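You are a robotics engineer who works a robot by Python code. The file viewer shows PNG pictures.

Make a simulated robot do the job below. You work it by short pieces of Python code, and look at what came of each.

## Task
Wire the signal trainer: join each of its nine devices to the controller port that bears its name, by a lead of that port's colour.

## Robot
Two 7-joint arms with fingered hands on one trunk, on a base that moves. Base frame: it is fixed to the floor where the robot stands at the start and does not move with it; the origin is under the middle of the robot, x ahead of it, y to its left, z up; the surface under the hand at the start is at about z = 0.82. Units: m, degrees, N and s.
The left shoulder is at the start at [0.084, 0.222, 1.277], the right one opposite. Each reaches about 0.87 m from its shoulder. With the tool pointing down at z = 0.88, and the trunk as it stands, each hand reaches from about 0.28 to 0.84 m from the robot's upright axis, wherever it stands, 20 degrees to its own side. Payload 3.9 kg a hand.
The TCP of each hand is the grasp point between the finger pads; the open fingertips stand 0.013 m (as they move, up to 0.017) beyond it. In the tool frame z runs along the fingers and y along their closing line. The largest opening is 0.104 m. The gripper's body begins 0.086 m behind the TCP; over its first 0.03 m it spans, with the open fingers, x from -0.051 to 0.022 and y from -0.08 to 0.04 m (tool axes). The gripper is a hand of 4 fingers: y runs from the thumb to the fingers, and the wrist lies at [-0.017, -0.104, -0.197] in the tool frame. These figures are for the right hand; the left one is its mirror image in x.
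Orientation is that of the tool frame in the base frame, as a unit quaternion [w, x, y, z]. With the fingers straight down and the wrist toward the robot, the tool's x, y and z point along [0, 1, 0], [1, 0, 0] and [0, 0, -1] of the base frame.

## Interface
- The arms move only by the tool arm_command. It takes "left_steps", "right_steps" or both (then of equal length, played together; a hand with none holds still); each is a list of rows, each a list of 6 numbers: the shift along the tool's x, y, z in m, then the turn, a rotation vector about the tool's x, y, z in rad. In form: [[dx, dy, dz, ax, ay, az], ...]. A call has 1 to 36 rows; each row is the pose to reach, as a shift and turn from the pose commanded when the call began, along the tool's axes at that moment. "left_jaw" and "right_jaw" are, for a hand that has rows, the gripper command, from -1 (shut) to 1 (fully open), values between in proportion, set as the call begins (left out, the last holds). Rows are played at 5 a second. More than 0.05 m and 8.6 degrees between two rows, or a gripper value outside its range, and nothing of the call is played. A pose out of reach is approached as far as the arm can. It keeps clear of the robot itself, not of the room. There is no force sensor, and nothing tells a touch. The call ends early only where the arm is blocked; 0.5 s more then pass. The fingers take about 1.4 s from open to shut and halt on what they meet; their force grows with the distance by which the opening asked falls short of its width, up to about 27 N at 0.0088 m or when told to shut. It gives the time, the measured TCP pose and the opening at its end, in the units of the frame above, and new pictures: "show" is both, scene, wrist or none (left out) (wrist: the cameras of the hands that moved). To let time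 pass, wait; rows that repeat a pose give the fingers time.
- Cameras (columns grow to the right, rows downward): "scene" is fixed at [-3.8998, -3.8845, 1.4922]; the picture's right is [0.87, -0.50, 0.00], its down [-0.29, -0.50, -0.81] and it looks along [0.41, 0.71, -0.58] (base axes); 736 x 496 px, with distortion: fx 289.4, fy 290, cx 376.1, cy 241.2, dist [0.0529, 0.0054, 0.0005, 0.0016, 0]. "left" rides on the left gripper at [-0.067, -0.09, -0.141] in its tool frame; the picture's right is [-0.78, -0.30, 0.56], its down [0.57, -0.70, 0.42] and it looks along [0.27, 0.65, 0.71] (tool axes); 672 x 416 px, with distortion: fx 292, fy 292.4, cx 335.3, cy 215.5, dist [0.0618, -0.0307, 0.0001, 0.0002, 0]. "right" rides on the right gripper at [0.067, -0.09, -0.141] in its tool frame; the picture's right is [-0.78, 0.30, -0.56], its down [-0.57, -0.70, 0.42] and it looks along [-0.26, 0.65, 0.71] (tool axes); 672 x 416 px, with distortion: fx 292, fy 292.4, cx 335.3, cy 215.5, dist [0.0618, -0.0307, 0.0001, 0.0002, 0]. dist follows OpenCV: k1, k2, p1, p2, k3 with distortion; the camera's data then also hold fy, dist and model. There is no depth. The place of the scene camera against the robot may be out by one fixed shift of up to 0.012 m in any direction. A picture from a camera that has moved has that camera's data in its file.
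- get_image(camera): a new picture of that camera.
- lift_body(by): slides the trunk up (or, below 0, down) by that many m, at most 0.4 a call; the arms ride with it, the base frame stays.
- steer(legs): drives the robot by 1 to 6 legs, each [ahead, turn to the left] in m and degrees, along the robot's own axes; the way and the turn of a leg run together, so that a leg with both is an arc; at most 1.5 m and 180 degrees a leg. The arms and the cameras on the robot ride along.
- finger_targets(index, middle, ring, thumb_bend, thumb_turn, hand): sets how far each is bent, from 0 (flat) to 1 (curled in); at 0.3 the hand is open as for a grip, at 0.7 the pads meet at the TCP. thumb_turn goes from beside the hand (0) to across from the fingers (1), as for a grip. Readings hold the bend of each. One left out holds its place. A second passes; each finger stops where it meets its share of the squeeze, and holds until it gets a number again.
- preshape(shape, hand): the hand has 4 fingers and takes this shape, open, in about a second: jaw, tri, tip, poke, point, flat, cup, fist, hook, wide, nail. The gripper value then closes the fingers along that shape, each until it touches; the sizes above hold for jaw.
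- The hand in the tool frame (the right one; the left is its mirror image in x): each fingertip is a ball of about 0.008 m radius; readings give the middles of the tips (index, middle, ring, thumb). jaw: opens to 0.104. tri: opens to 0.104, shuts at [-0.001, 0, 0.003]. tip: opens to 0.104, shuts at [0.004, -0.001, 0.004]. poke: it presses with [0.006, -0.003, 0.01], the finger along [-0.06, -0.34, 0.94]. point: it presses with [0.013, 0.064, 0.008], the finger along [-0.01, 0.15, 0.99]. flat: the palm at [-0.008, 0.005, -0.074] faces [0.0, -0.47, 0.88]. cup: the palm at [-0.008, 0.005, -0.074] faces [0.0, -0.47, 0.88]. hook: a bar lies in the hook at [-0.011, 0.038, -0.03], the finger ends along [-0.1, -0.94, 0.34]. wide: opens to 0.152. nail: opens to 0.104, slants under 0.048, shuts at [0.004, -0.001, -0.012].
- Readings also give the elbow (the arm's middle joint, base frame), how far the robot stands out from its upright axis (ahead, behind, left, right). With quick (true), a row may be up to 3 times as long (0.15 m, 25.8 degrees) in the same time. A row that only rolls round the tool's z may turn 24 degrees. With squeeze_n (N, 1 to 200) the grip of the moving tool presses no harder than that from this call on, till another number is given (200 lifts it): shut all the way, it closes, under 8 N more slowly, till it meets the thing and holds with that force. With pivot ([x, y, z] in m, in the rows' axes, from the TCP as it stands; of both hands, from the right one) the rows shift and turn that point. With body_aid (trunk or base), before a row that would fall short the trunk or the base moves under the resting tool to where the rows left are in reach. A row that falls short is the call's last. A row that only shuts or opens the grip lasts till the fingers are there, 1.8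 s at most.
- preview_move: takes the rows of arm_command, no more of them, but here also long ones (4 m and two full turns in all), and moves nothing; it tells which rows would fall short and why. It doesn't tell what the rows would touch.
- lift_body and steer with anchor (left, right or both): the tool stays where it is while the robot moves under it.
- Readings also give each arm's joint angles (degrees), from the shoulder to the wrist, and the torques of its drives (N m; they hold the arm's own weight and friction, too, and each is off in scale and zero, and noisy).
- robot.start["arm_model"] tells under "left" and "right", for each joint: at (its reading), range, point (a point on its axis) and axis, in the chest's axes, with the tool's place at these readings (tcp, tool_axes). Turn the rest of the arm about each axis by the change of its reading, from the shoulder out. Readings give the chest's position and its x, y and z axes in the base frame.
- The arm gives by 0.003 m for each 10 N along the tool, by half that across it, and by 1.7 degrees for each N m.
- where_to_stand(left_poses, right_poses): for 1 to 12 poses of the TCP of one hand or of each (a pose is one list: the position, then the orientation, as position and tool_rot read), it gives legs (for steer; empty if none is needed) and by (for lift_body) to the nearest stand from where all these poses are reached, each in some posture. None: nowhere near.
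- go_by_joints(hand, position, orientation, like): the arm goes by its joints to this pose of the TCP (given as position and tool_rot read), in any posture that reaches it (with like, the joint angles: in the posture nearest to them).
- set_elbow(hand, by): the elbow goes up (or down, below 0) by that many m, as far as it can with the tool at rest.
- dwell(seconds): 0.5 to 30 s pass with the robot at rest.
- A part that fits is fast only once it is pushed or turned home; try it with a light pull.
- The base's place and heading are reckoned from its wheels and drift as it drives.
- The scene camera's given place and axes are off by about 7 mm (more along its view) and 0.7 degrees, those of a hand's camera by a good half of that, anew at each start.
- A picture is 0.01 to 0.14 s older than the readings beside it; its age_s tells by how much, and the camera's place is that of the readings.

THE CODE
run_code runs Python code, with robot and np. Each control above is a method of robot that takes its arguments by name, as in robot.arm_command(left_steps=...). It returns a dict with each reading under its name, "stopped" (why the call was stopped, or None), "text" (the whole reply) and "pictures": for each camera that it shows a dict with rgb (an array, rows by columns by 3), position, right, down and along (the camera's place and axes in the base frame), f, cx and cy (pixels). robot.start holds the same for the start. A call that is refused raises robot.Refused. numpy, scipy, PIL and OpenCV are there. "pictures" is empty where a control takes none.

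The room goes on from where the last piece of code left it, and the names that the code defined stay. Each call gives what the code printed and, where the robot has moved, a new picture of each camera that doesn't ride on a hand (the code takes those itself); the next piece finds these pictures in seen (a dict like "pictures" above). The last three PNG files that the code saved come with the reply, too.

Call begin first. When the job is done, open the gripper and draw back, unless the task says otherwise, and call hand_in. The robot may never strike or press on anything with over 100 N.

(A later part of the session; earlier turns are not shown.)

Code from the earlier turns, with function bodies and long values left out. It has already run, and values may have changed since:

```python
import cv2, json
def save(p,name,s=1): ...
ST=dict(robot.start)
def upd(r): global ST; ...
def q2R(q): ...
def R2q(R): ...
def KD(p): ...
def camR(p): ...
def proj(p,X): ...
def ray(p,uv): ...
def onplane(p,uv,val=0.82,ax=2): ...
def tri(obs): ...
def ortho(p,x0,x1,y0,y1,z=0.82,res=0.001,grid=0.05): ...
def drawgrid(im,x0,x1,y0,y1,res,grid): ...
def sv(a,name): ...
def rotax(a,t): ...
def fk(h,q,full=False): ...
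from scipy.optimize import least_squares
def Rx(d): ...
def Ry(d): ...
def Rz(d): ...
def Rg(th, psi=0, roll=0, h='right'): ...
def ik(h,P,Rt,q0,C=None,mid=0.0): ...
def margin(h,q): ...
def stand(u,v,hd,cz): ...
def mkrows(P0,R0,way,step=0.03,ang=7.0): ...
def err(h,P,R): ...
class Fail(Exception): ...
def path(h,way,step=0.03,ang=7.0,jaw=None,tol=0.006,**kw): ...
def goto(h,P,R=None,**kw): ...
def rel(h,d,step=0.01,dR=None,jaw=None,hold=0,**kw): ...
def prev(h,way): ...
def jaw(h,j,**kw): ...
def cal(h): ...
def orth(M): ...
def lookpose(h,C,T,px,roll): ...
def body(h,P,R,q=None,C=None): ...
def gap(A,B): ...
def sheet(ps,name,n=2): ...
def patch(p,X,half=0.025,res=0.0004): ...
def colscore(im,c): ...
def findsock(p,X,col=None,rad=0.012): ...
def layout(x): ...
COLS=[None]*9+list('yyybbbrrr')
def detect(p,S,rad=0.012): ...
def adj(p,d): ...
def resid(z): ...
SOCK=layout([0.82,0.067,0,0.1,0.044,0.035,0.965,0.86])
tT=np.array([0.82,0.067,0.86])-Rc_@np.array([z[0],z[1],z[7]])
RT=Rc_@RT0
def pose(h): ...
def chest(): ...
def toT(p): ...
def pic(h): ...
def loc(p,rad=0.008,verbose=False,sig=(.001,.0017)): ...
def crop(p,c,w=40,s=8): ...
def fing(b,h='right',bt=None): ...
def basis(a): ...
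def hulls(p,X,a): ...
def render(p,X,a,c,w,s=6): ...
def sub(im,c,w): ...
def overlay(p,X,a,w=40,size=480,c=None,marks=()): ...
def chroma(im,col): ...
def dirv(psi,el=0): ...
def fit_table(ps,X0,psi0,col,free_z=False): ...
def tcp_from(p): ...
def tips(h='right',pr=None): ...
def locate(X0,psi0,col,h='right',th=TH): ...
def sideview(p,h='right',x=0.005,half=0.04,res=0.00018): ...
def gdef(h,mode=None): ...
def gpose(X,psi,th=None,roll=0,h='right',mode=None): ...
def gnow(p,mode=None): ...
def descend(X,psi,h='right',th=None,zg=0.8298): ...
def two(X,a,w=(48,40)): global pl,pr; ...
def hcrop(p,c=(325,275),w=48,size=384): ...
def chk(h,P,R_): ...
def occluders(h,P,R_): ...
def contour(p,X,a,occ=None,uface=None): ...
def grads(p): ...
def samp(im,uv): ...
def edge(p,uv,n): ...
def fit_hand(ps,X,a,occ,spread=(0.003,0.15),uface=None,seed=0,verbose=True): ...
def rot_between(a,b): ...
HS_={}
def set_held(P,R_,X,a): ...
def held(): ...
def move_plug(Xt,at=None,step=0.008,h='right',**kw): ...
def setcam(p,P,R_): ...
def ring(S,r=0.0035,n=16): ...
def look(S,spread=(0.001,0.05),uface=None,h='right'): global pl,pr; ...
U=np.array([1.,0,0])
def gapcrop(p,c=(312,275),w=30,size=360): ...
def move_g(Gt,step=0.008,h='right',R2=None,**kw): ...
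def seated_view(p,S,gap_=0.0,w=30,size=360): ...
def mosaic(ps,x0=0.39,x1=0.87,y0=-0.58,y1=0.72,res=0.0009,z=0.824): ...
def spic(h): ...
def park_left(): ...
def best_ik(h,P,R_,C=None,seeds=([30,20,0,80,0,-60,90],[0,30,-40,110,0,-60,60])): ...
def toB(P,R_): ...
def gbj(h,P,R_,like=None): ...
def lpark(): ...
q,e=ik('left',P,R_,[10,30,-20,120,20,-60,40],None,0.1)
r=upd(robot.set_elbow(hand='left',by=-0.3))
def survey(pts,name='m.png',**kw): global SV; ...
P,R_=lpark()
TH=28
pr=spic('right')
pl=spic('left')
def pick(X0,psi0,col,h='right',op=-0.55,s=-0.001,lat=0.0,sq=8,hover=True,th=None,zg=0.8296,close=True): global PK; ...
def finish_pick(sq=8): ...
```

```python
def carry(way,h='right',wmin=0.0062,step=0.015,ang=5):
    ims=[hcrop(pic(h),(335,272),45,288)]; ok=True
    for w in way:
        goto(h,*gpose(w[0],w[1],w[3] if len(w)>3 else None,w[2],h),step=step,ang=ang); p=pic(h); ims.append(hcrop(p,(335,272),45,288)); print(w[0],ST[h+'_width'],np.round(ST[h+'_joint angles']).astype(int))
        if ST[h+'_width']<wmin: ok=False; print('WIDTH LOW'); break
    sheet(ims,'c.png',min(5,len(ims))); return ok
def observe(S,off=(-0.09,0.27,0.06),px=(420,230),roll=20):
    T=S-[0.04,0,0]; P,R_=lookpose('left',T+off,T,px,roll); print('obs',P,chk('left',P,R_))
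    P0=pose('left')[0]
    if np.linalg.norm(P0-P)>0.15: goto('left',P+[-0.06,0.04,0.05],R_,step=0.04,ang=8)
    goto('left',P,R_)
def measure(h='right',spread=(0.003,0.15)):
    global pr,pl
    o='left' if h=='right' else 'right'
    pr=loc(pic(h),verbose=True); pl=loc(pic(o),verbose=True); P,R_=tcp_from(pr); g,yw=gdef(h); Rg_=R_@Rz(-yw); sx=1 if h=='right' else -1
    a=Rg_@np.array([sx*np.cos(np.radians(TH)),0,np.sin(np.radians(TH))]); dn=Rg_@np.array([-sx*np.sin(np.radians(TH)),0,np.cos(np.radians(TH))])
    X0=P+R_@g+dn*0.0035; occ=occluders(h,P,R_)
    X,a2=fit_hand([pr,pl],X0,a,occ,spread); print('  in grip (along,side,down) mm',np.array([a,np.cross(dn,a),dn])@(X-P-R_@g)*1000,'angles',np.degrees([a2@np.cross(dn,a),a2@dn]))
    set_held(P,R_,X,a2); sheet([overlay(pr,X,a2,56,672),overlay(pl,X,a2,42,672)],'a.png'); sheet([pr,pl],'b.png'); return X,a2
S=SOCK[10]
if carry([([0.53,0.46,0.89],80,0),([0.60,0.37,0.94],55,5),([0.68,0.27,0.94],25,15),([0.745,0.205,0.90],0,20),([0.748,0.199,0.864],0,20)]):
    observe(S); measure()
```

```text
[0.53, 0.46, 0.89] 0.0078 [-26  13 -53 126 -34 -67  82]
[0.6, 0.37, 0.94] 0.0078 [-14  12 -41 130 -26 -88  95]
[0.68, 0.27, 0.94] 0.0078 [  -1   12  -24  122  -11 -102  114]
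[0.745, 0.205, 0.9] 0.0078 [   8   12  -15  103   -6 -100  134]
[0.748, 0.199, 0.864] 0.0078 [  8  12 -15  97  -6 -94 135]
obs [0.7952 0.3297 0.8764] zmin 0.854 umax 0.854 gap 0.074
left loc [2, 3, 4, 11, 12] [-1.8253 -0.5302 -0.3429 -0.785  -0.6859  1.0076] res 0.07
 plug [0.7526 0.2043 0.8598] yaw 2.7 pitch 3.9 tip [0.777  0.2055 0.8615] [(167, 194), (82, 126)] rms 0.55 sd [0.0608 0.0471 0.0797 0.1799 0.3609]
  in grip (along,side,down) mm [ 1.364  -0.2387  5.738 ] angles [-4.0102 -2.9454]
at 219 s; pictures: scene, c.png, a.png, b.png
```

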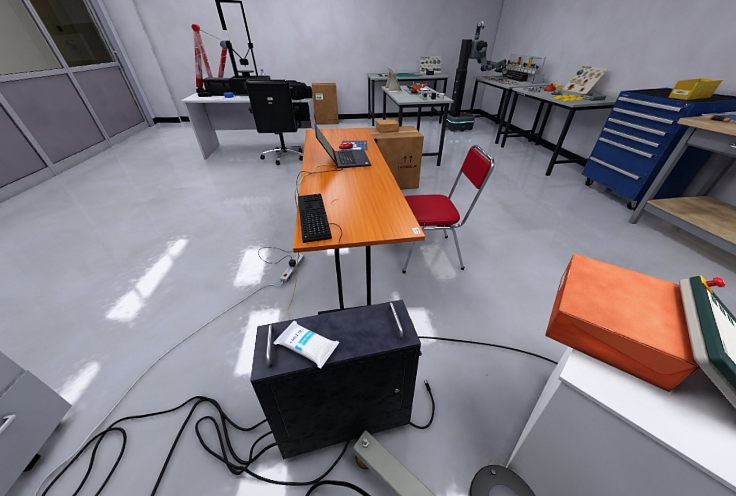

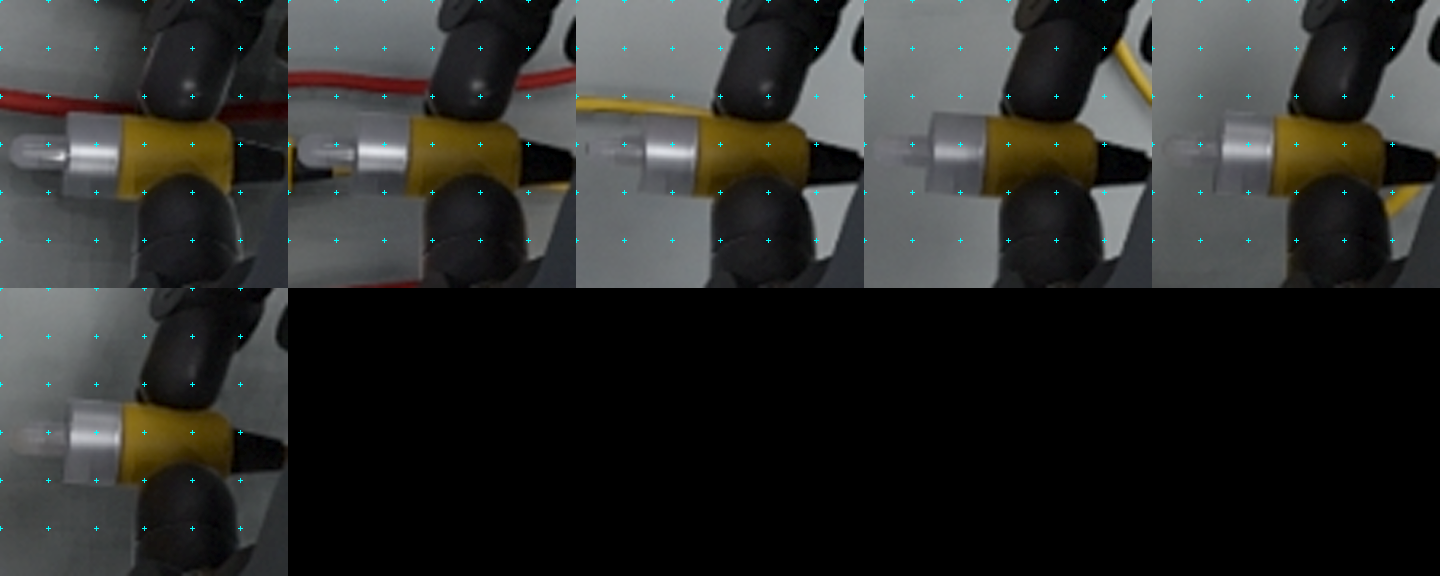

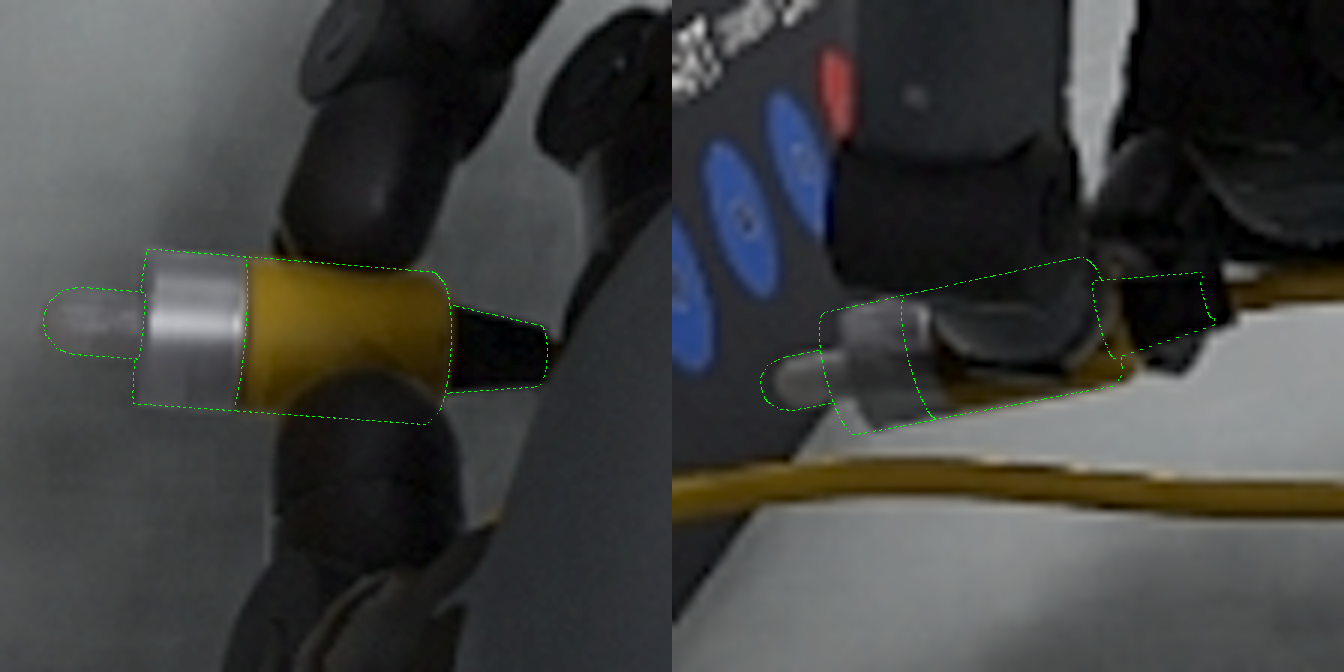

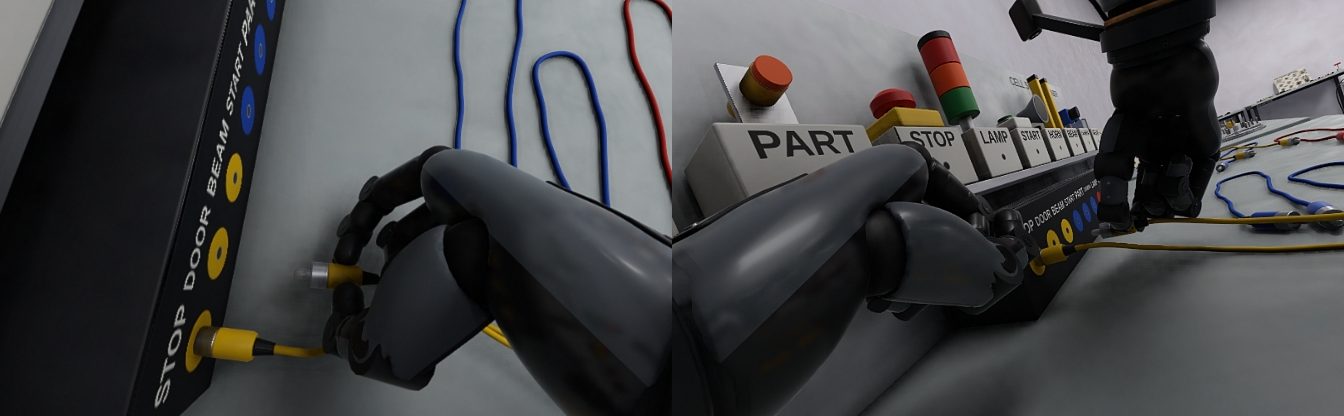

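```python
def loc(p,rad=0.016,verbose=False,sig=(.001,.0017)):
    def solve(o):
        U_=np.array([f[0] for f in o.values()]); X=SOCK[list(o)]
        s=least_squares(lambda d:np.r_[d/([sig[0]]*3+[sig[1]]*3),((proj(adj(p,d),X)-U_)/0.15).ravel()],np.zeros(6),loss='soft_l1',x_scale=1e-3)
        q=adj(p,s.x); return q,s.x,np.linalg.norm(proj(q,X)-U_,axis=1)
    o=detect(p,SOCK,rad)
    if not o:
        p=dict(p); p['n']=0; p['obs']={}
        if verbose: print(p['h'],'loc NONE')
        return p
    q,d,e=solve(o); o2=detect(q,SOCK,0.005)
    if o2: o=o2; q,d,e=solve(o)
    q['n']=len(o); q['obs']=o; q['d']=d
    if verbose: print(p['h'],'loc',list(o),(d*1000).round(1),'res %.2f'%e.max())
    return q
X,a=measure()
FS=np.array([[0.005,0.02,-0.025,.017],[-0.03,0.02,-0.035,.017],[0.01,0.025,-0.07,.018],[-0.035,0.025,-0.07,.018],[0.01,-0.03,-0.035,.017],[-0.01,-0.04,-0.09,.03],[-0.015,0.0,-0.1,.04],[-0.017,-0.05,-0.14,.04],[-0.017,-0.104,-0.197,.05],[0.067,-0.09,-0.141,.03]])
def fist(P,R_): return np.c_[(FS[:,:3]*[-1,1,1])@R_.T+P,FS[:,3]]
T=S-[0.04,0,0]; B=body('right',*pose('right'),ST['right_joint angles'])
for off in ([-0.09,0.27,0.06],[-0.11,0.28,0.08]):
  for px in ((420,230),(420,330),(480,300)):
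    for roll in (20,40):
        P,R_=lookpose('left',T+off,T,px,roll); A=fist(P,R_); print(off,px,roll,A[0,:3],'zmin %.3f umax %.3f gap %.3f'%((A[:,2]-A[:,3]).min(),(A[:,0]+A[:,3]).max(),gap(A,B)))
```

```text
right loc [10, 11, 12, 13] [ 2.   0.2  2.6 -0.6  0.8  0.9] res 0.09
left loc [3, 4, 11, 12] [-1.8 -0.2 -0.1 -0.1 -0.7  0.5] res 0.07
 plug [0.7505 0.2038 0.8595] yaw 2.8 pitch 3.9 tip [0.7749 0.205  0.8612] [(157, 196), (115, 124)] rms 0.43 sd [0.0495 0.0489 0.0757 0.1865 0.3023]
  in grip (along,side,down) mm [ 1.4694 -1.0618  3.7899] angles [-4.1198 -2.9943]
[-0.09, 0.27, 0.06] (420, 230) 20 [0.7969 0.3359 0.9082] zmin 0.863 umax 0.851 gap 0.084
[-0.09, 0.27, 0.06] (420, 230) 40 [0.7878 0.3287 0.9268] zmin 0.879 umax 0.836 gap 0.076
[-0.09, 0.27, 0.06] (420, 330) 20 [0.7817 0.3287 0.9548] zmin 0.858 umax 0.839 gap 0.077
[-0.09, 0.27, 0.06] (420, 330) 40 [0.758  0.3186 0.965 ] zmin 0.890 umax 0.819 gap 0.058
[-0.09, 0.27, 0.06] (480, 300) 20 [0.8089 0.349  0.9475] zmin 0.859 umax 0.857 gap 0.108
[-0.09, 0.27, 0.06] (480, 300) 40 [0.7872 0.337  0.9691] zmin 0.888 umax 0.835 gap 0.089
[-0.11, 0.28, 0.08] (420, 230) 20 [0.7835 0.3525 0.9199] zmin 0.877 umax 0.835 gap 0.095
[-0.11, 0.28, 0.08] (420, 230) 40 [0.7751 0.3439 0.9382] zmin 0.893 umax 0.823 gap 0.086
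[-0.11, 0.28, 0.08] (420, 330) 20 [0.7695 0.3423 0.9663] zmin 0.880 umax 0.825 gap 0.084
[-0.11, 0.28, 0.08] (420, 330) 40 [0.7466 0.3304 0.9764] zmin 0.910 umax 0.799 gap 0.067
[-0.11, 0.28, 0.08] (480, 300) 20 [0.7955 0.3643 0.9595] zmin 0.882 umax 0.841 gap 0.115
[-0.11, 0.28, 0.08] (480, 300) 40 [0.7749 0.3501 0.9809] zmin 0.910 umax 0.822 gap 0.096
at 219 s; pictures: a.png, b.png
```

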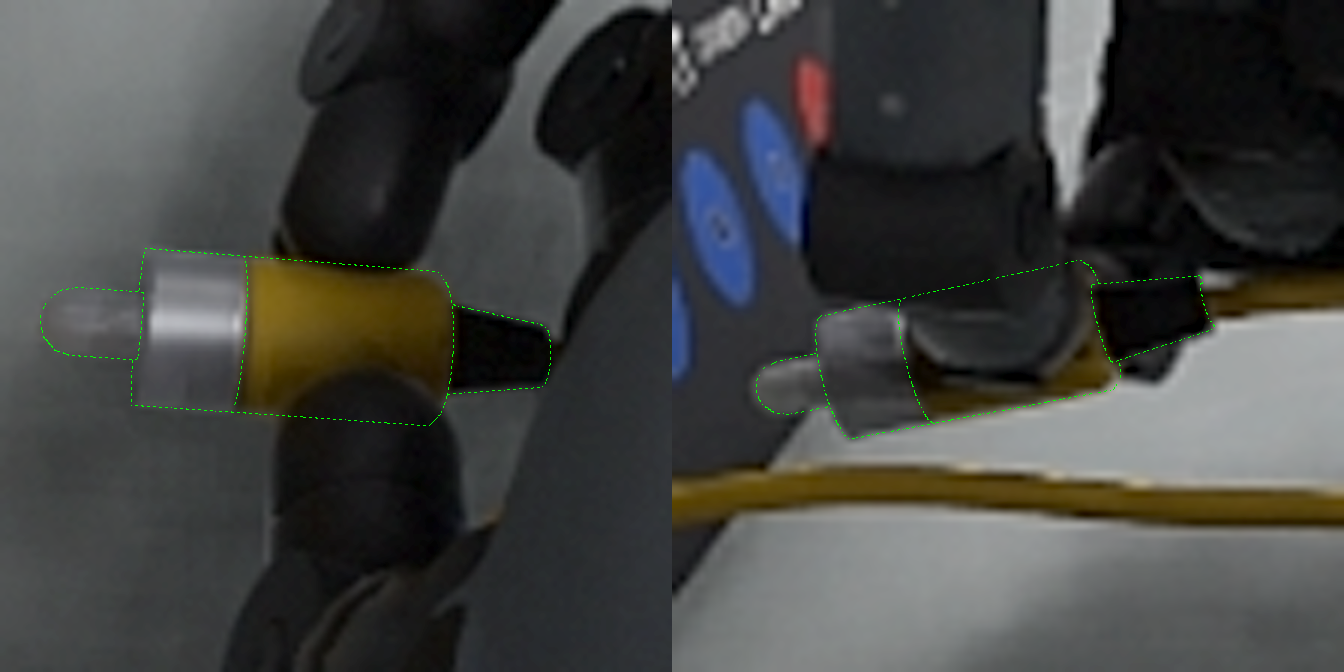

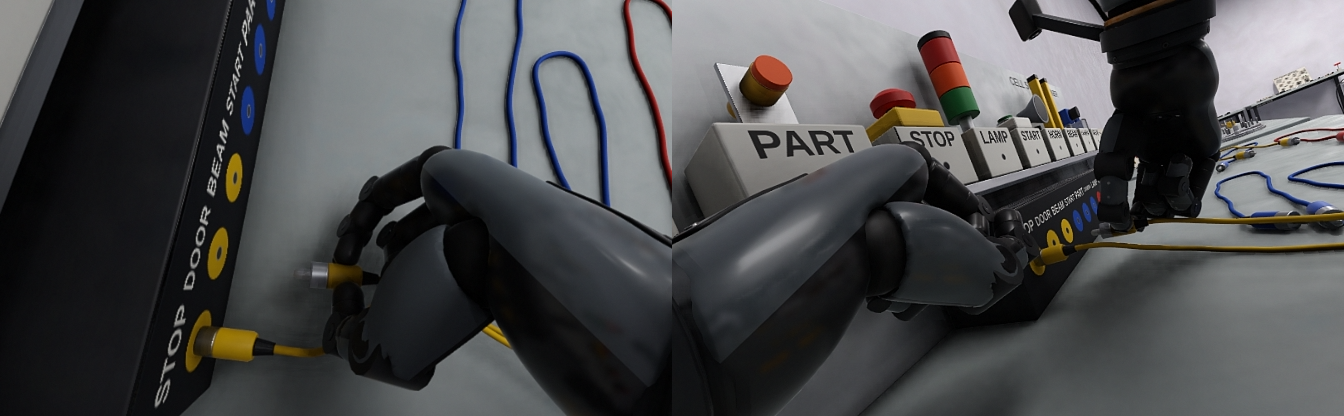

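```python
def observe(S,off=(-0.11,0.28,0.075),px=(420,270),roll=33):
    T=S-[0.04,0,0]; P,R_=lookpose('left',T+off,T,px,roll); A=fist(P,R_)
    print('obs',P,'zmin %.3f umax %.3f gap %.3f'%((A[:,2]-A[:,3]).min(),(A[:,0]+A[:,3]).max(),gap(A,body('right',*pose('right'),ST['right_joint angles']))))
    P0=pose('left')[0]
    if np.linalg.norm(P0-P)>0.12: goto('left',P+[-0.05,0.03,0.03],R_,step=0.04,ang=8)
    goto('left',P,R_)
def force(h,t0):
    c,Rc=chest(); q=ST[h+'_joint angles']; p,R_,pts,axs=fk(h,q,True); J=np.cross(axs,p-pts); w=np.array([1/.4,1/.4,1/.25,1/.3,1/.08,1/.15,1/.05])
    return Rc@np.linalg.lstsq(J*w[:,None],(np.array(ST[h+'_joint torques'])-t0)*w,rcond=None)[0]
def start_in(S,h='right',depth=0.007):
    global IM,T0
    X,a=held(); move_plug([min(X[0],S[0]-0.05),S[1],S[2]],U,h=h); move_plug(S-U*0.0325,h=h)
    X,a,im=look(S,h=h); IM=im; T0=np.array(ST[h+'_joint torques'])
    e=X+a*0.0245-S
    if np.hypot(e[1],e[2])>0.003 or a[0]<np.cos(np.radians(8)): sheet(IM,'a.png'); raise Fail('plug moved')
    set_held(HS_['P'],HS_['R'],X,a)
    if np.hypot(e[1],e[2])>0.0004 or a[0]<np.cos(np.radians(2)): move_plug(S-U*0.0315,U,h=h)
    move_plug(S-U*(0.0275-0.003),step=0.003,h=h); print('F',force(h,T0))
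    X,a,im=look(S,None,S[0],h=h); IM+=im
    move_plug(S-U*(0.0275-depth),step=0.002,h=h); print('F',force(h,T0))
    X,a,im=look(S,(0.0015,0.05),S[0],h=h); IM+=im; sheet(IM[0::2]+IM[1::2],'a.png',3)
    return X,a
observe(S); X,a=start_in(S)
```

```text
obs [0.7744 0.3338 0.9155] zmin 0.897 umax 0.820 gap 0.080
left loc [4] [-0.2 -0.7 -0.   0.8 -0.3 -0.1] res 0.02
 plug [0.7876 0.1991 0.8606] yaw 0.2 pitch 0.9 tip [0.8121 0.1991 0.861 ] [(180, 195), (54, 86)] rms 0.51 sd [0.0559 0.0434 0.1562 0.1561 0.5761]
  vs predicted mm [0.145  0.0615 0.6005] width 0.0078 tip-socket mm [-7.8578  0.1278  0.9655]
F [ 3.156  -0.1854 -0.1291]
left loc [4] [-0.2 -0.8 -0.   0.9 -0.3 -0.1] res 0.02
 plug [0.7944 0.1993 0.8605] yaw 5.2 pitch -3.0 tip [0.8187 0.2015 0.8592] [(173, 188), (54, 76)] rms 0.55 sd [0.0615 0.0462 0.1156 0.1695 0.5067]
  vs predicted mm [-1.1187  0.2606  0.4788] width 0.0069 tip-socket mm [-1.2509  2.4663 -0.7843]
F [ 6.4418  0.0196 -0.53  ]
left loc [4] [-0.2 -0.2 -0.   0.3 -0.2 -0. ] res 0.01
 plug [0.7981 0.1992 0.8612] yaw 5.1 pitch -4.3 tip [0.8225 0.2014 0.8594] [(165, 179), (49, 71)] rms 0.52 sd [0.0612 0.0457 0.1453 0.1807 0.7024]
  vs predicted mm [-1.3666  0.2285  1.2079] width 0.007 tip-socket mm [ 2.4698  2.3859 -0.6177]
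at 225 s; pictures: scene, a.png
```

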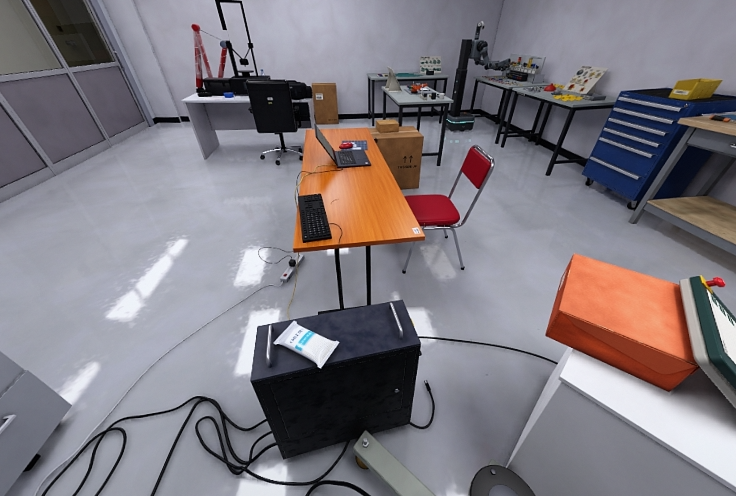

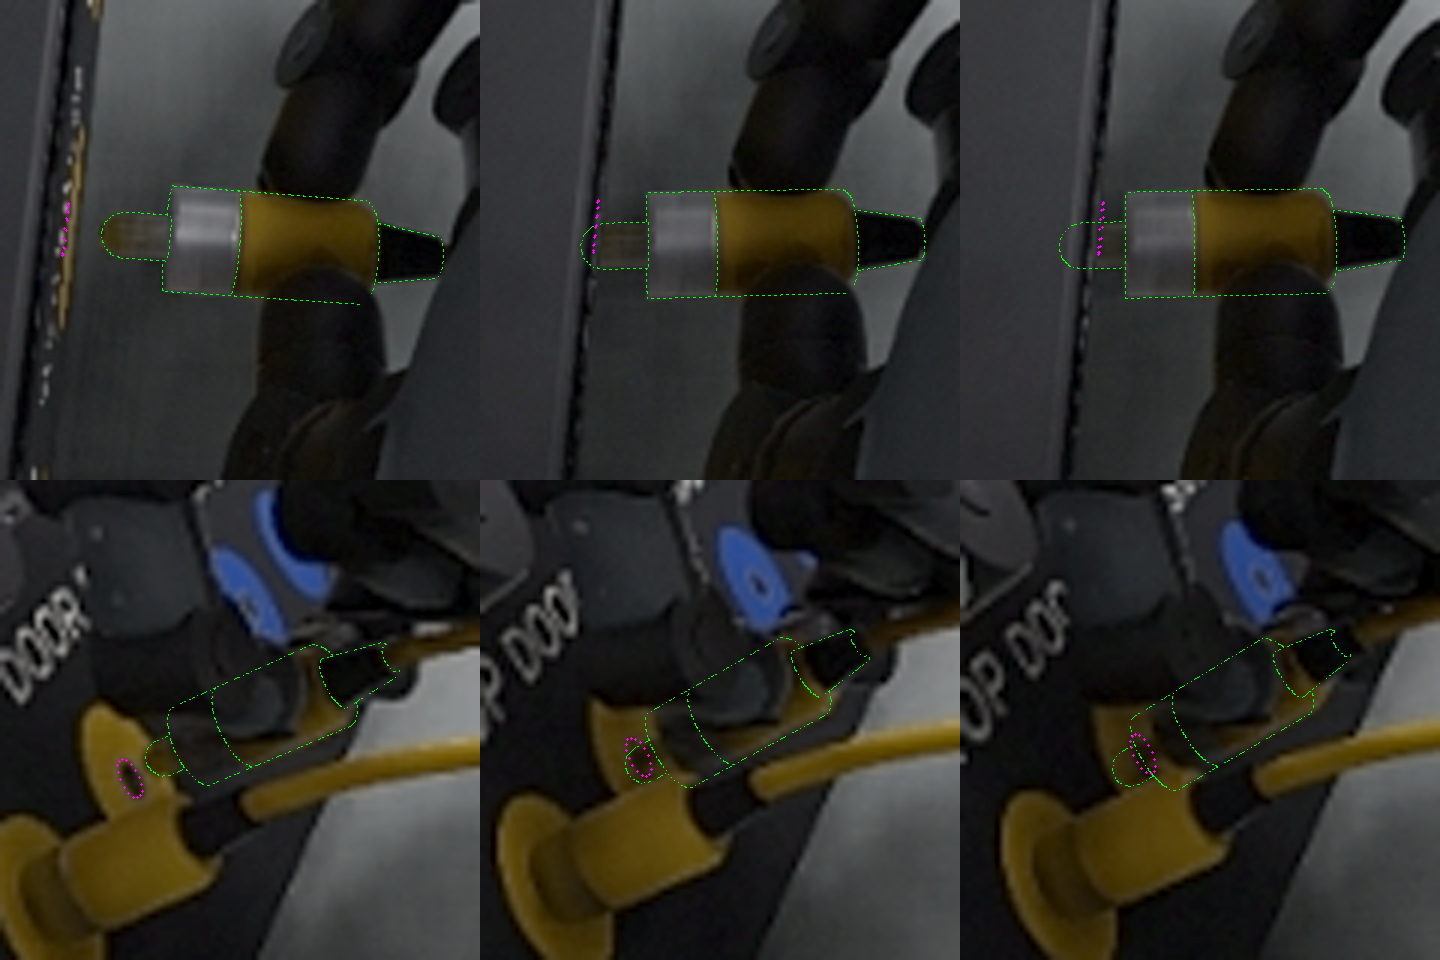

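```python
def release_look(S,h='right',back=0.0025):
    global IM,RG
    X,a=held(); move_plug(X-U*back,step=0.003,h=h); jaw(h,-0.55)
    g=HS_['P']+HS_['R']@gdef(h)[0]; move_g(g-U*0.016,step=0.006,h=h)
    o='left' if h=='right' else 'right'; p=setcam(pic(h),HS_['P'],HS_['R']); q=loc(pic(o))
    X,a=fit_hand([p,q],S-U*0.0235,U,occluders(h,HS_['P'],HS_['R']),(0.002,0.08),S[0])
    print(' tip-socket',(X+a*0.0245-S)*1000,'gap %.1f'%((S[0]-(X+a*0.0185)[0])*1000))
    IM=[overlay(p,X,a,45,360,marks=ring(S)),overlay(q,X,a,30,360,marks=ring(S))]; RG=(X,a)
    if np.linalg.norm(X+a*0.0245-S)>0.004: sheet(IM,'a.png'); raise Fail('not in socket')
def push_home(S,h='right',over=(0.003,0.0065,0.009)):
    global IM,T0
    X,a=RG; o='left' if h=='right' else 'right'
    g,yw=gdef(h); sx=1 if h=='right' else -1; dn=HS_['R']@Rz(-yw)@np.array([-sx*np.sin(np.radians(TH)),0,np.cos(np.radians(TH))])
    Gt=X-a*0.0178-dn*0.0012; move_g(Gt,step=0.004,h=h); T0=np.array(ST[h+'_joint torques'])
    jaw(h,-1,squeeze_n=14); print('w',ST[h+'_width'],'F',force(h,T0))
    tip=X+a*0.0245; gap_=S[0]-(X+a*0.0185)[0]
    Gb=np.array([S[0]-0.0185-0.0178,tip[1],tip[2]])-dn*0.0012
    for d in over:
        move_g(Gb+U*d,step=0.002,h=h); F=force(h,T0); print(' over',d,'F',F,ST[h+'_width'])
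        IM+=[hcrop(pic(h),(315 if h=='right' else 357,275),45,360),seated_view(loc(pic(o),sig=(.002,.004)),S)]
        if F[0]>21: break
    HS_['Gb']=Gb; sheet(IM[0::2]+IM[1::2],'a.png',len(IM)//2)
release_look(S); push_home(S)
```

```text
plug [0.7955 0.2013 0.8569] yaw 1.6 pitch 12.6 tip [0.8194 0.202  0.8622] [(161, 216), (47, 79)] rms 0.57 sd [0.0944 0.0398 0.1595 0.1897 0.6374]
 tip-socket [-0.5918  2.9544  2.2146] gap 6.4
w 0.0008 F [-0.0806  0.4854  0.8152]
 over 0.003 F [10.8034  2.4028  4.5878] 0.0
 over 0.0065 F [18.2068  3.264   4.3205] 0.0
 over 0.009 F [6.1812 1.8595 1.4286] 0.0
at 234 s; pictures: scene, a.png
```

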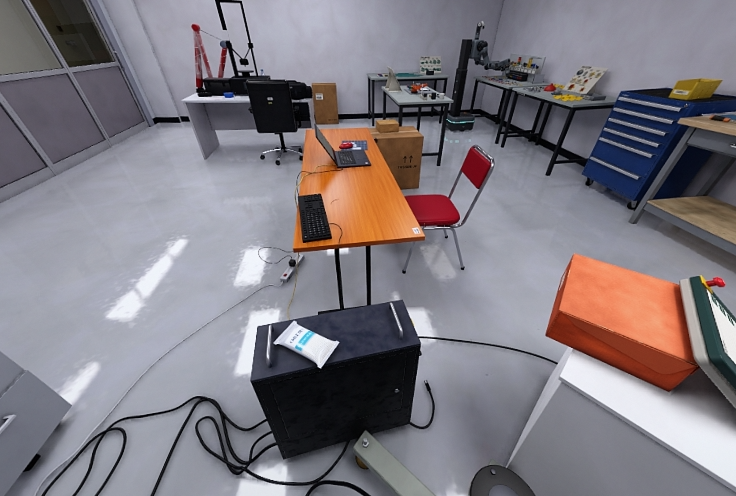

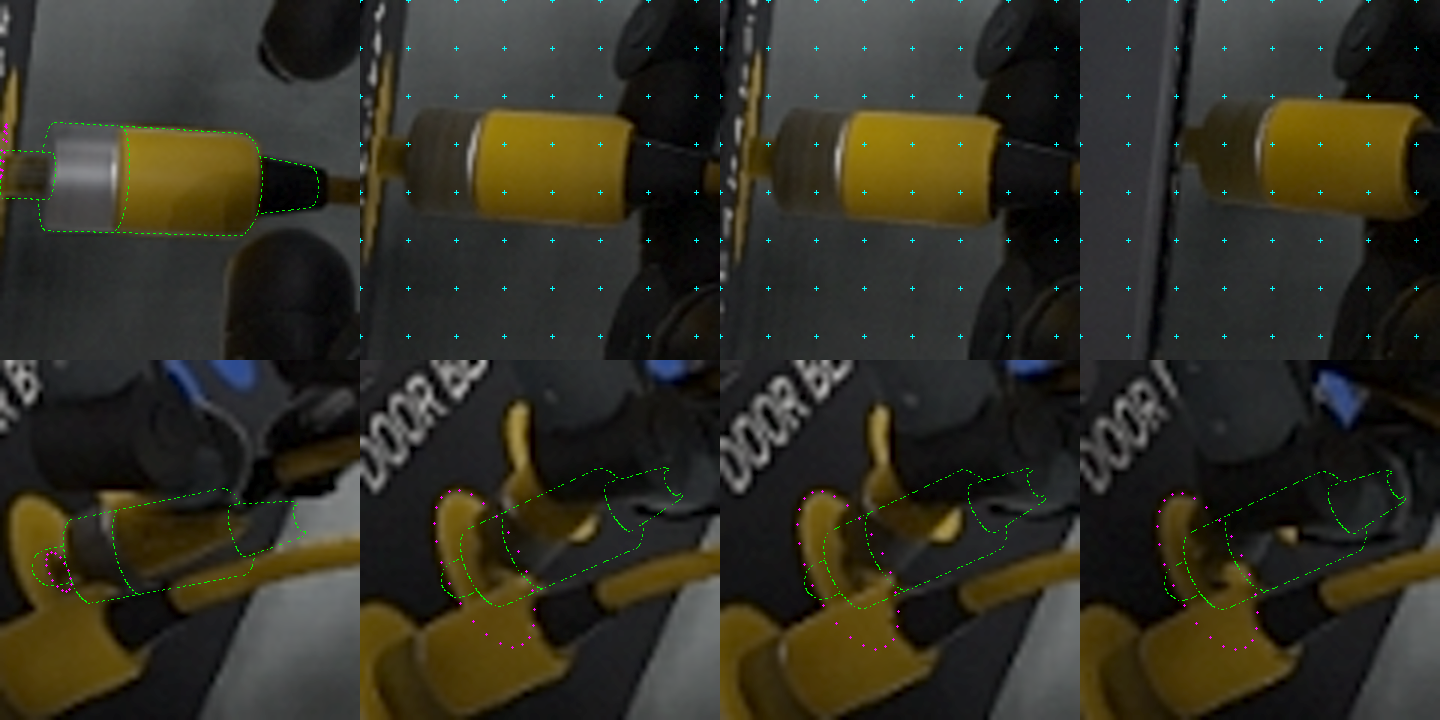

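```python
move_g(HS_['Gb']+U*0.003,step=0.003); print(force('right',T0),ST['right_fingertips'])
pr=setcam(pic('right'),HS_['P'],HS_['R']); pl=loc(pic('left'),verbose=True)
sheet([seated_view(pr,S,w=56,size=672),seated_view(pl,S,w=42,size=672)],'a.png'); sheet([pr,pl],'b.png')
```

```text
[0.9836 0.3477 0.8853] [[0.0069, -0.0003, -0.013], [-0.0111, -0.0035, -0.0575], [-0.0302, -0.0036, -0.0642], [-0.0002, -0.0031, -0.0142]]
left loc [4] [-0.1  0.6  0.  -0.8 -0.1  0. ] res 0.02
at 235 s; pictures: scene, a.png, b.png
```

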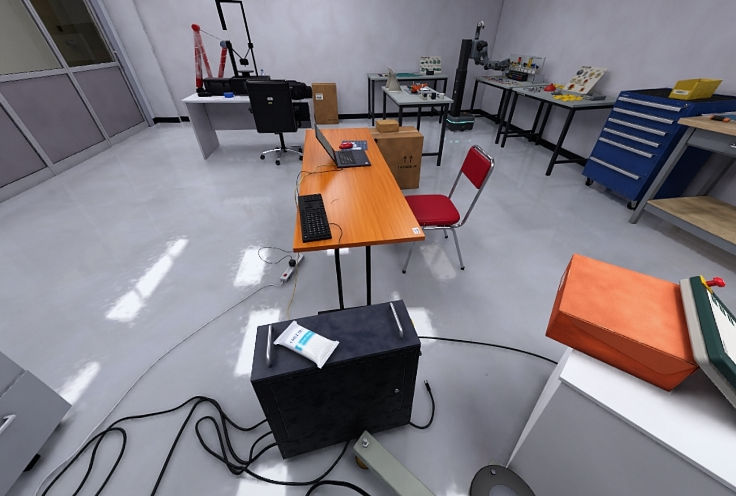

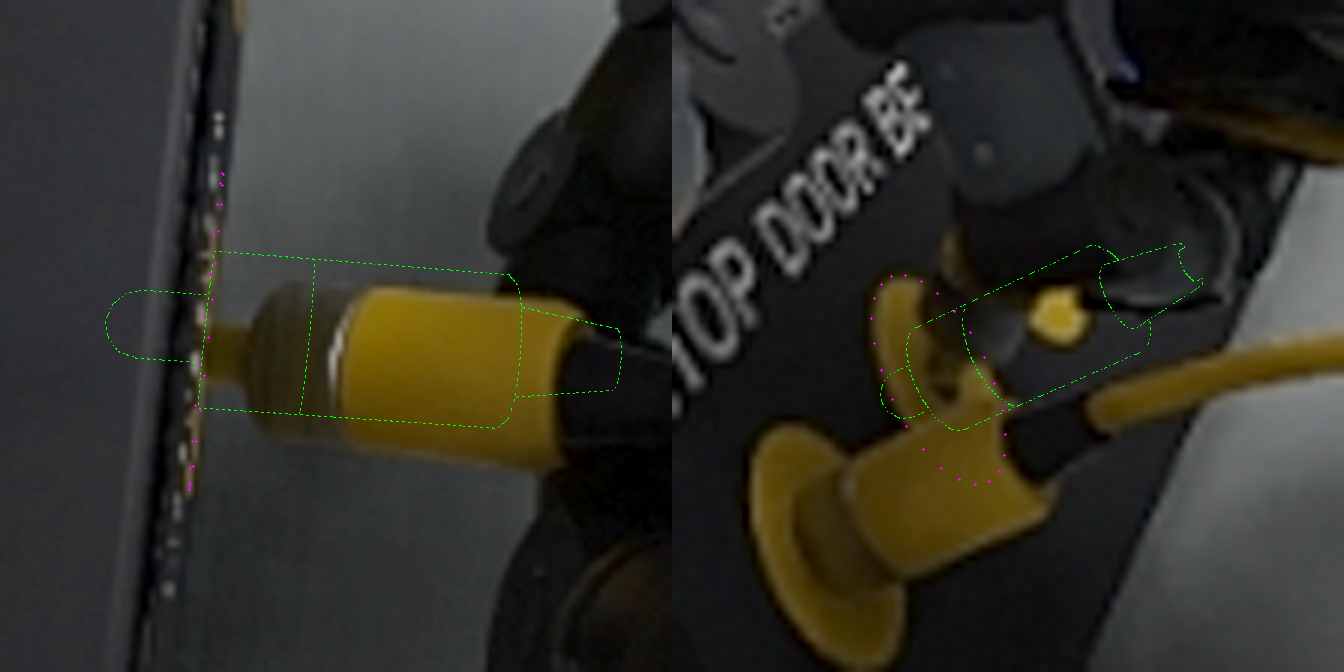

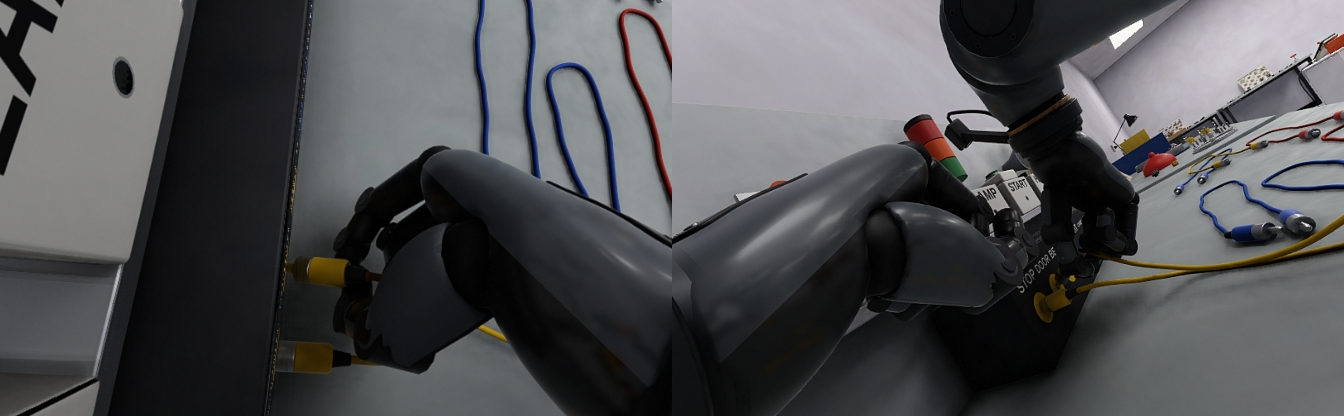

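```python
pr2=loc(pr,verbose=True); pr3=loc(pic('right'),verbose=True)
print(tcp_from(pr)[0],tcp_from(pr2)[0],tcp_from(pr3)[0],pose('right')[0])
def marks(p,pts,s=2):
    im=cv2.resize(p['rgb'],None,fx=s,fy=s,interpolation=cv2.INTER_CUBIC); im=(255*(im/255.)**0.7).astype(np.uint8)
    for uv in proj(p,pts): 
        if uv[0]>-100: cv2.circle(im,tuple(np.round((uv+.5)*s-.5).astype(int)),1,(255,0,255),-1)
    return im
sheet([seated_view(q,SOCK[9],w=45,size=450) for q in (pr,pr2,pr3)]+[seated_view(q,SOCK[10],w=45,size=450) for q in (pr,pr2,pr3)],'a.png',3)
sv(marks(pr,np.vstack([ring(s_) for s_ in SOCK])),'b.png')
```

```text
right loc [3] [ 0.2 -2.9 -0.3  0.2 -0.   0.1] res 0.00
right loc [3] [ 0.8  0.5  0.8 -0.1  0.2 -0. ] res 0.00
[0.788  0.2062 0.8499] [0.7882 0.2034 0.8509] [0.7879 0.2038 0.8513] [0.7885 0.2048 0.8497]
at 235 s; pictures: a.png, b.png
```

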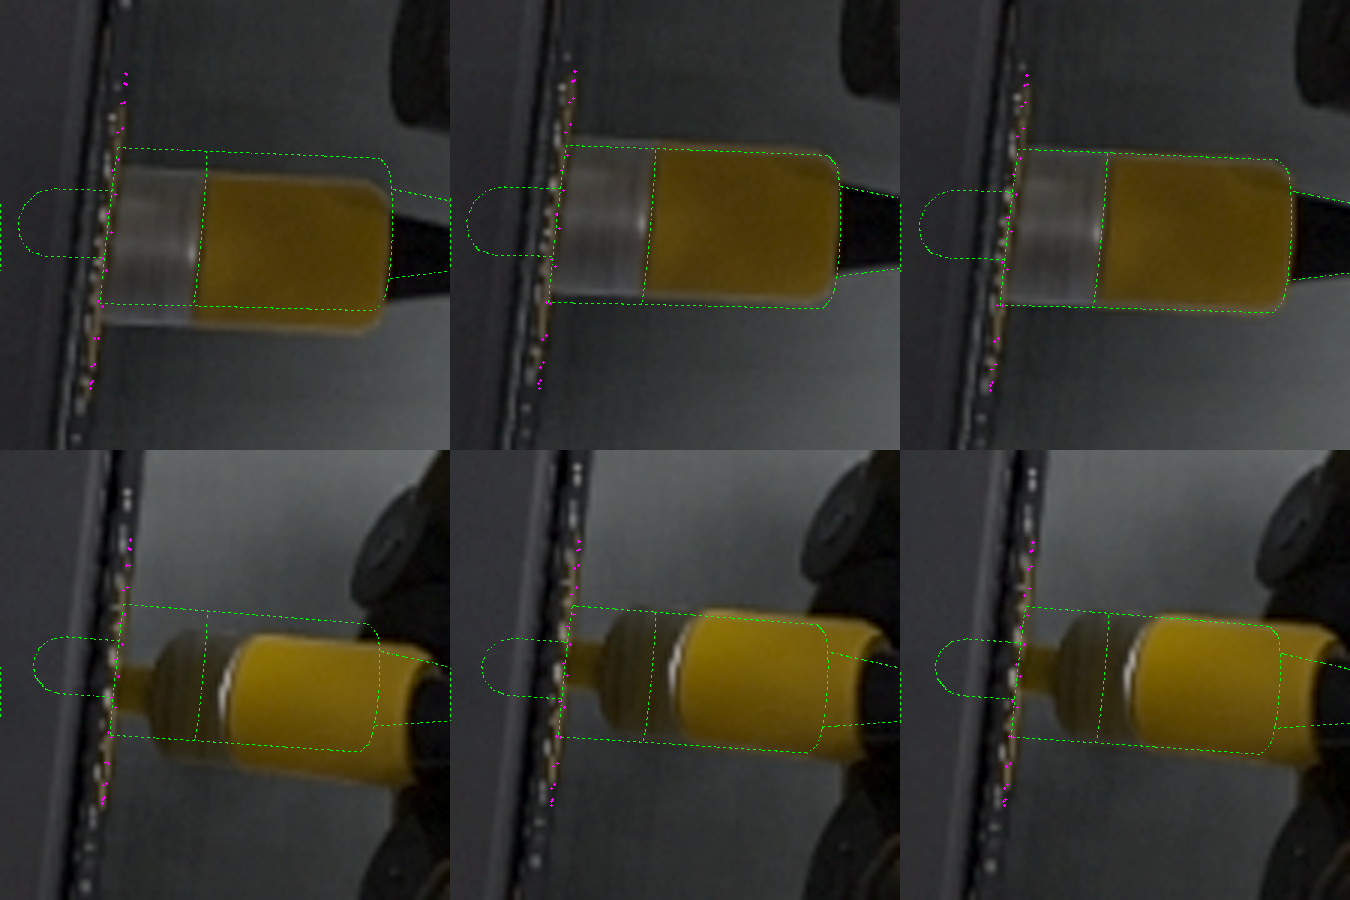

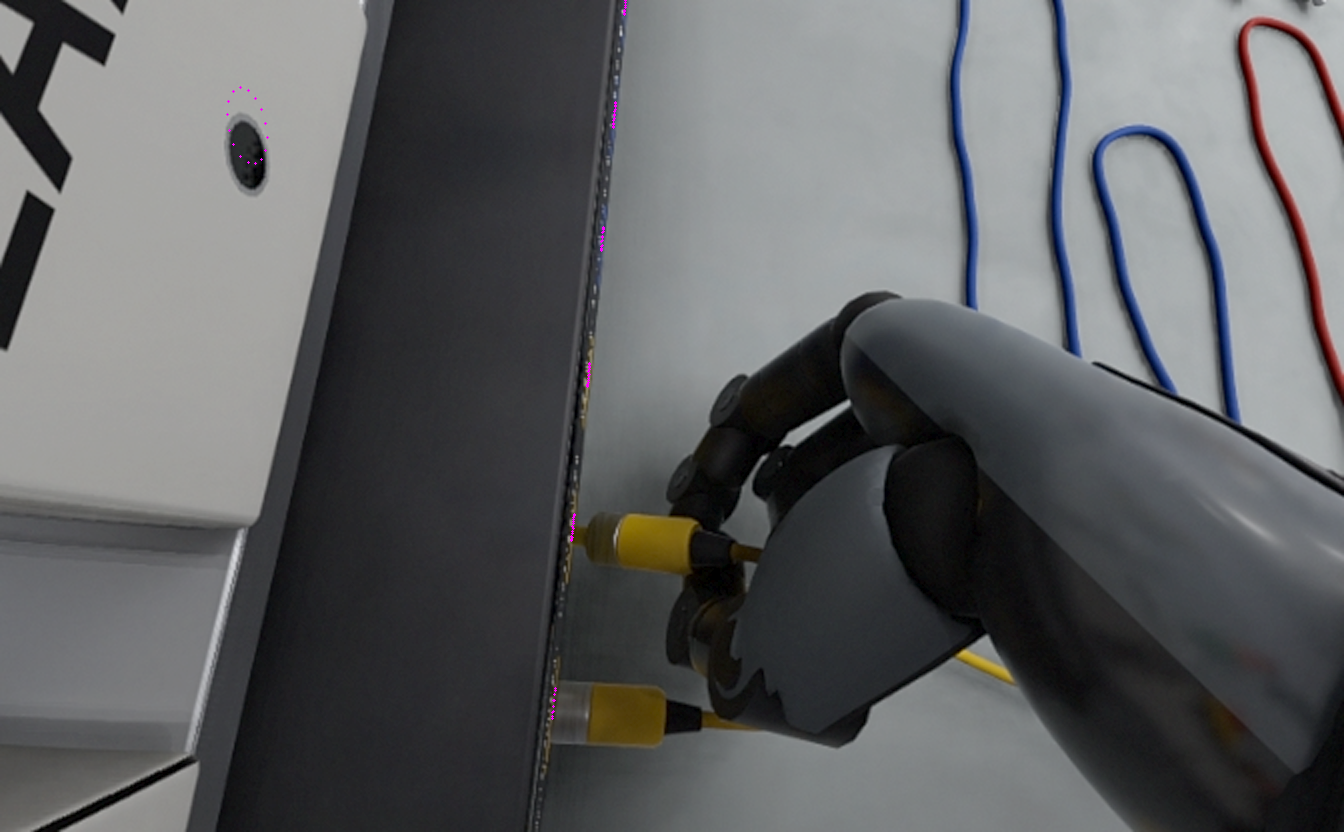

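```python
def detect(p,S,rad=0.012):
    o={}
    for i in range(18):
        uv=proj(p,S[i]); d=S[i]-p['position']
        if not(3<uv[0]<668 and 3<uv[1]<412) or d[0]/np.linalg.norm(d)<0.16: continue
        f=findsock(p,S[i],COLS[i],rad if i>=9 else min(rad,0.012))
        if f is not None: o[i]=f
    return o
def relocal(h='right',verbose=True):
    p=pic(h); P,R_=tcp_from(p); P=0.5*(P+HS_['P']); R_=orth(0.5*(R_+HS_['R'])); q=loc(setcam(p,P,R_),verbose=verbose,sig=(.0012,.0017)); P2,R2=tcp_from(q)
    if verbose: print(' reloc shift mm',(P2-HS_['P'])*1000)
    HS_['P'],HS_['R']=P2,R2; return q
def gest(h='right'): return HS_['P']+HS_['R']@gdef(h)[0]
relocal(); relocal(); print(gest())
move_g([0.7815,0.199,0.8612],step=0.002)
ims=[]
for j in (-1,-0.86,-0.8):
    if j>-1: jaw('right',j)
    p=relocal(); q=loc(pic('left')); ims+=[seated_view(p,S,w=45,size=450),seated_view(q,S,w=37,size=450)]; print(ST['right_width'],gest())
sheet(ims[0::2]+ims[1::2],'a.png',3)
```

```text
right loc [3] [ 0.6 -1.1  0.   0.1  0.1  0.1] res 0.00
 reloc shift mm [-0.1251 -2.4592  1.397 ]
right loc [3] [ 0.4  0.2  0.4 -0.1  0.1  0. ] res 0.00
 reloc shift mm [-0.0039  0.0418  0.0135]
[0.7867 0.1991 0.8647]
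right loc [3] [ 0.8  0.2  0.8 -0.1  0.1  0. ] res 0.00
 reloc shift mm [-0.4169  0.2606  0.0759]
0.0 [0.7811 0.1992 0.8613]
right loc [3] [ 0.7  0.2  0.7 -0.1  0.1  0. ] res 0.00
 reloc shift mm [-0.5261 -0.3977 -0.1491]
0.0087 [0.7805 0.1989 0.8611]
right loc [3] [ 0.4  0.4  0.5 -0.1  0.1 -0. ] res 0.00
 reloc shift mm [0.1854 0.0761 0.0603]
0.0098 [0.7807 0.1989 0.8612]
at 238 s; pictures: scene, a.png
```

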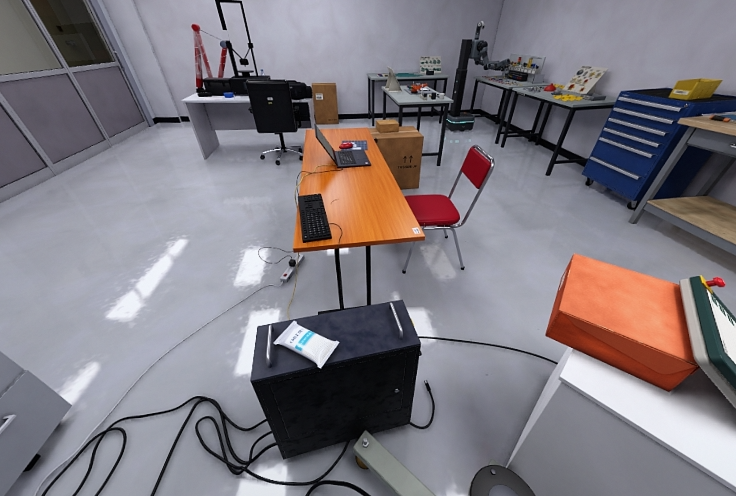

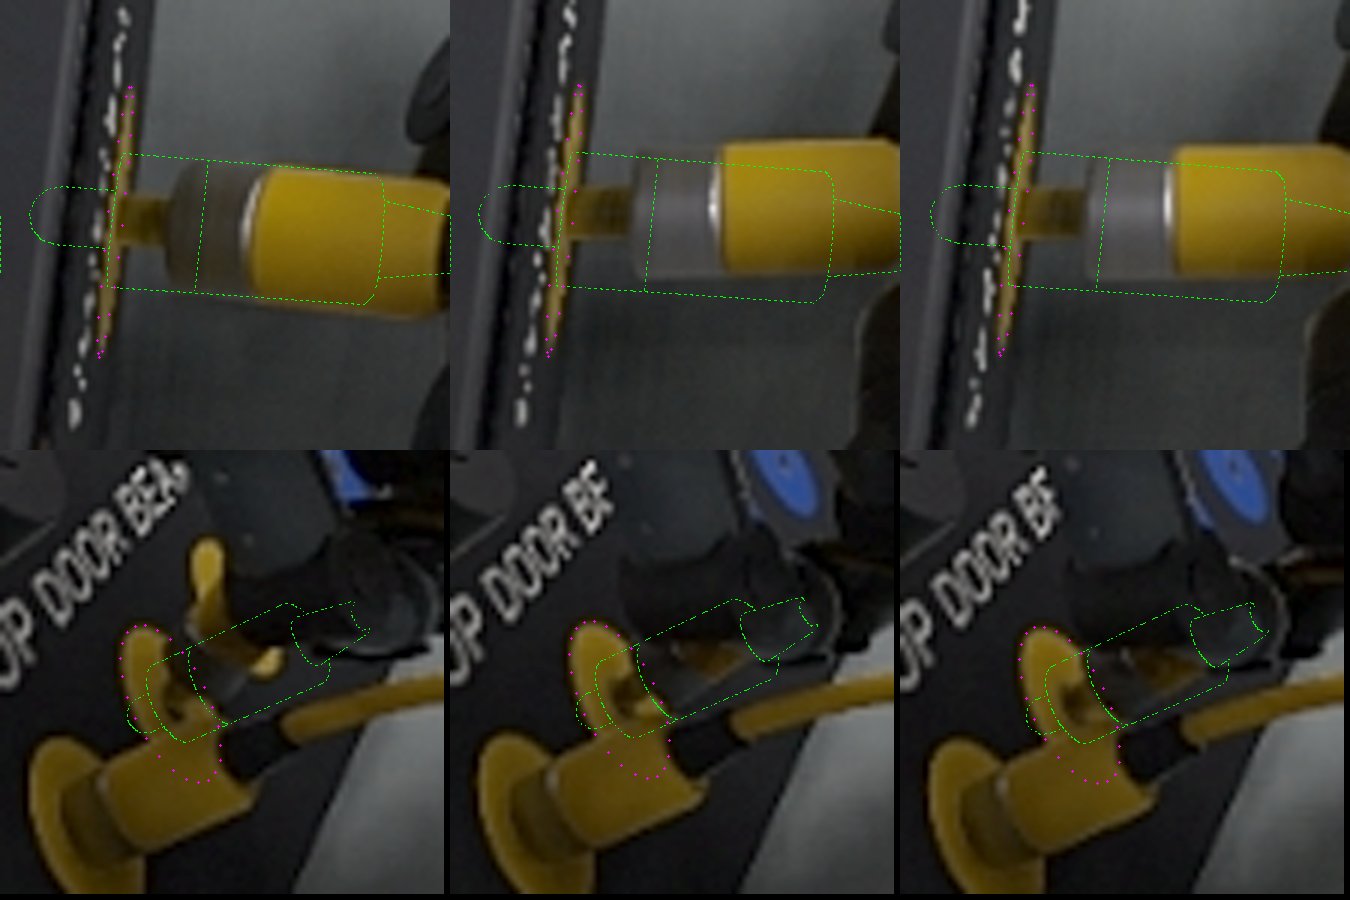

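```python
def both(S,w=(56,37),size=448):
    p=relocal(verbose=False); q=loc(pic('left')); return [seated_view(p,S,w=w[0],size=size),seated_view(q,S,w=w[1],size=size)]
move_g([0.7768,0.198,0.862],step=0.002); ims=both(S); print(gest()); T0=np.array(ST['right_joint torques'])
jaw('right',-1,squeeze_n=10); ims+=both(S); print(gest(),ST['right_width'],ST['right_fingertips'][0],ST['right_fingertips'][3])
move_g([0.7805,0.199,0.8612],step=0.002); ims+=both(S); print(gest(),ST['right_width'],force('right',T0))
sheet(ims[0::2]+ims[1::2],'a.png',3)
```

```text
[0.7782 0.1984 0.8624]
[0.778  0.1983 0.8621] 0.0 [0.0067, 0.004, -0.0119] [-0.0004, -0.0087, -0.0126]
[0.78   0.1993 0.8609] 0.0 [ 0.6939  0.0039 -0.0044]
at 242 s; pictures: scene, a.png
```

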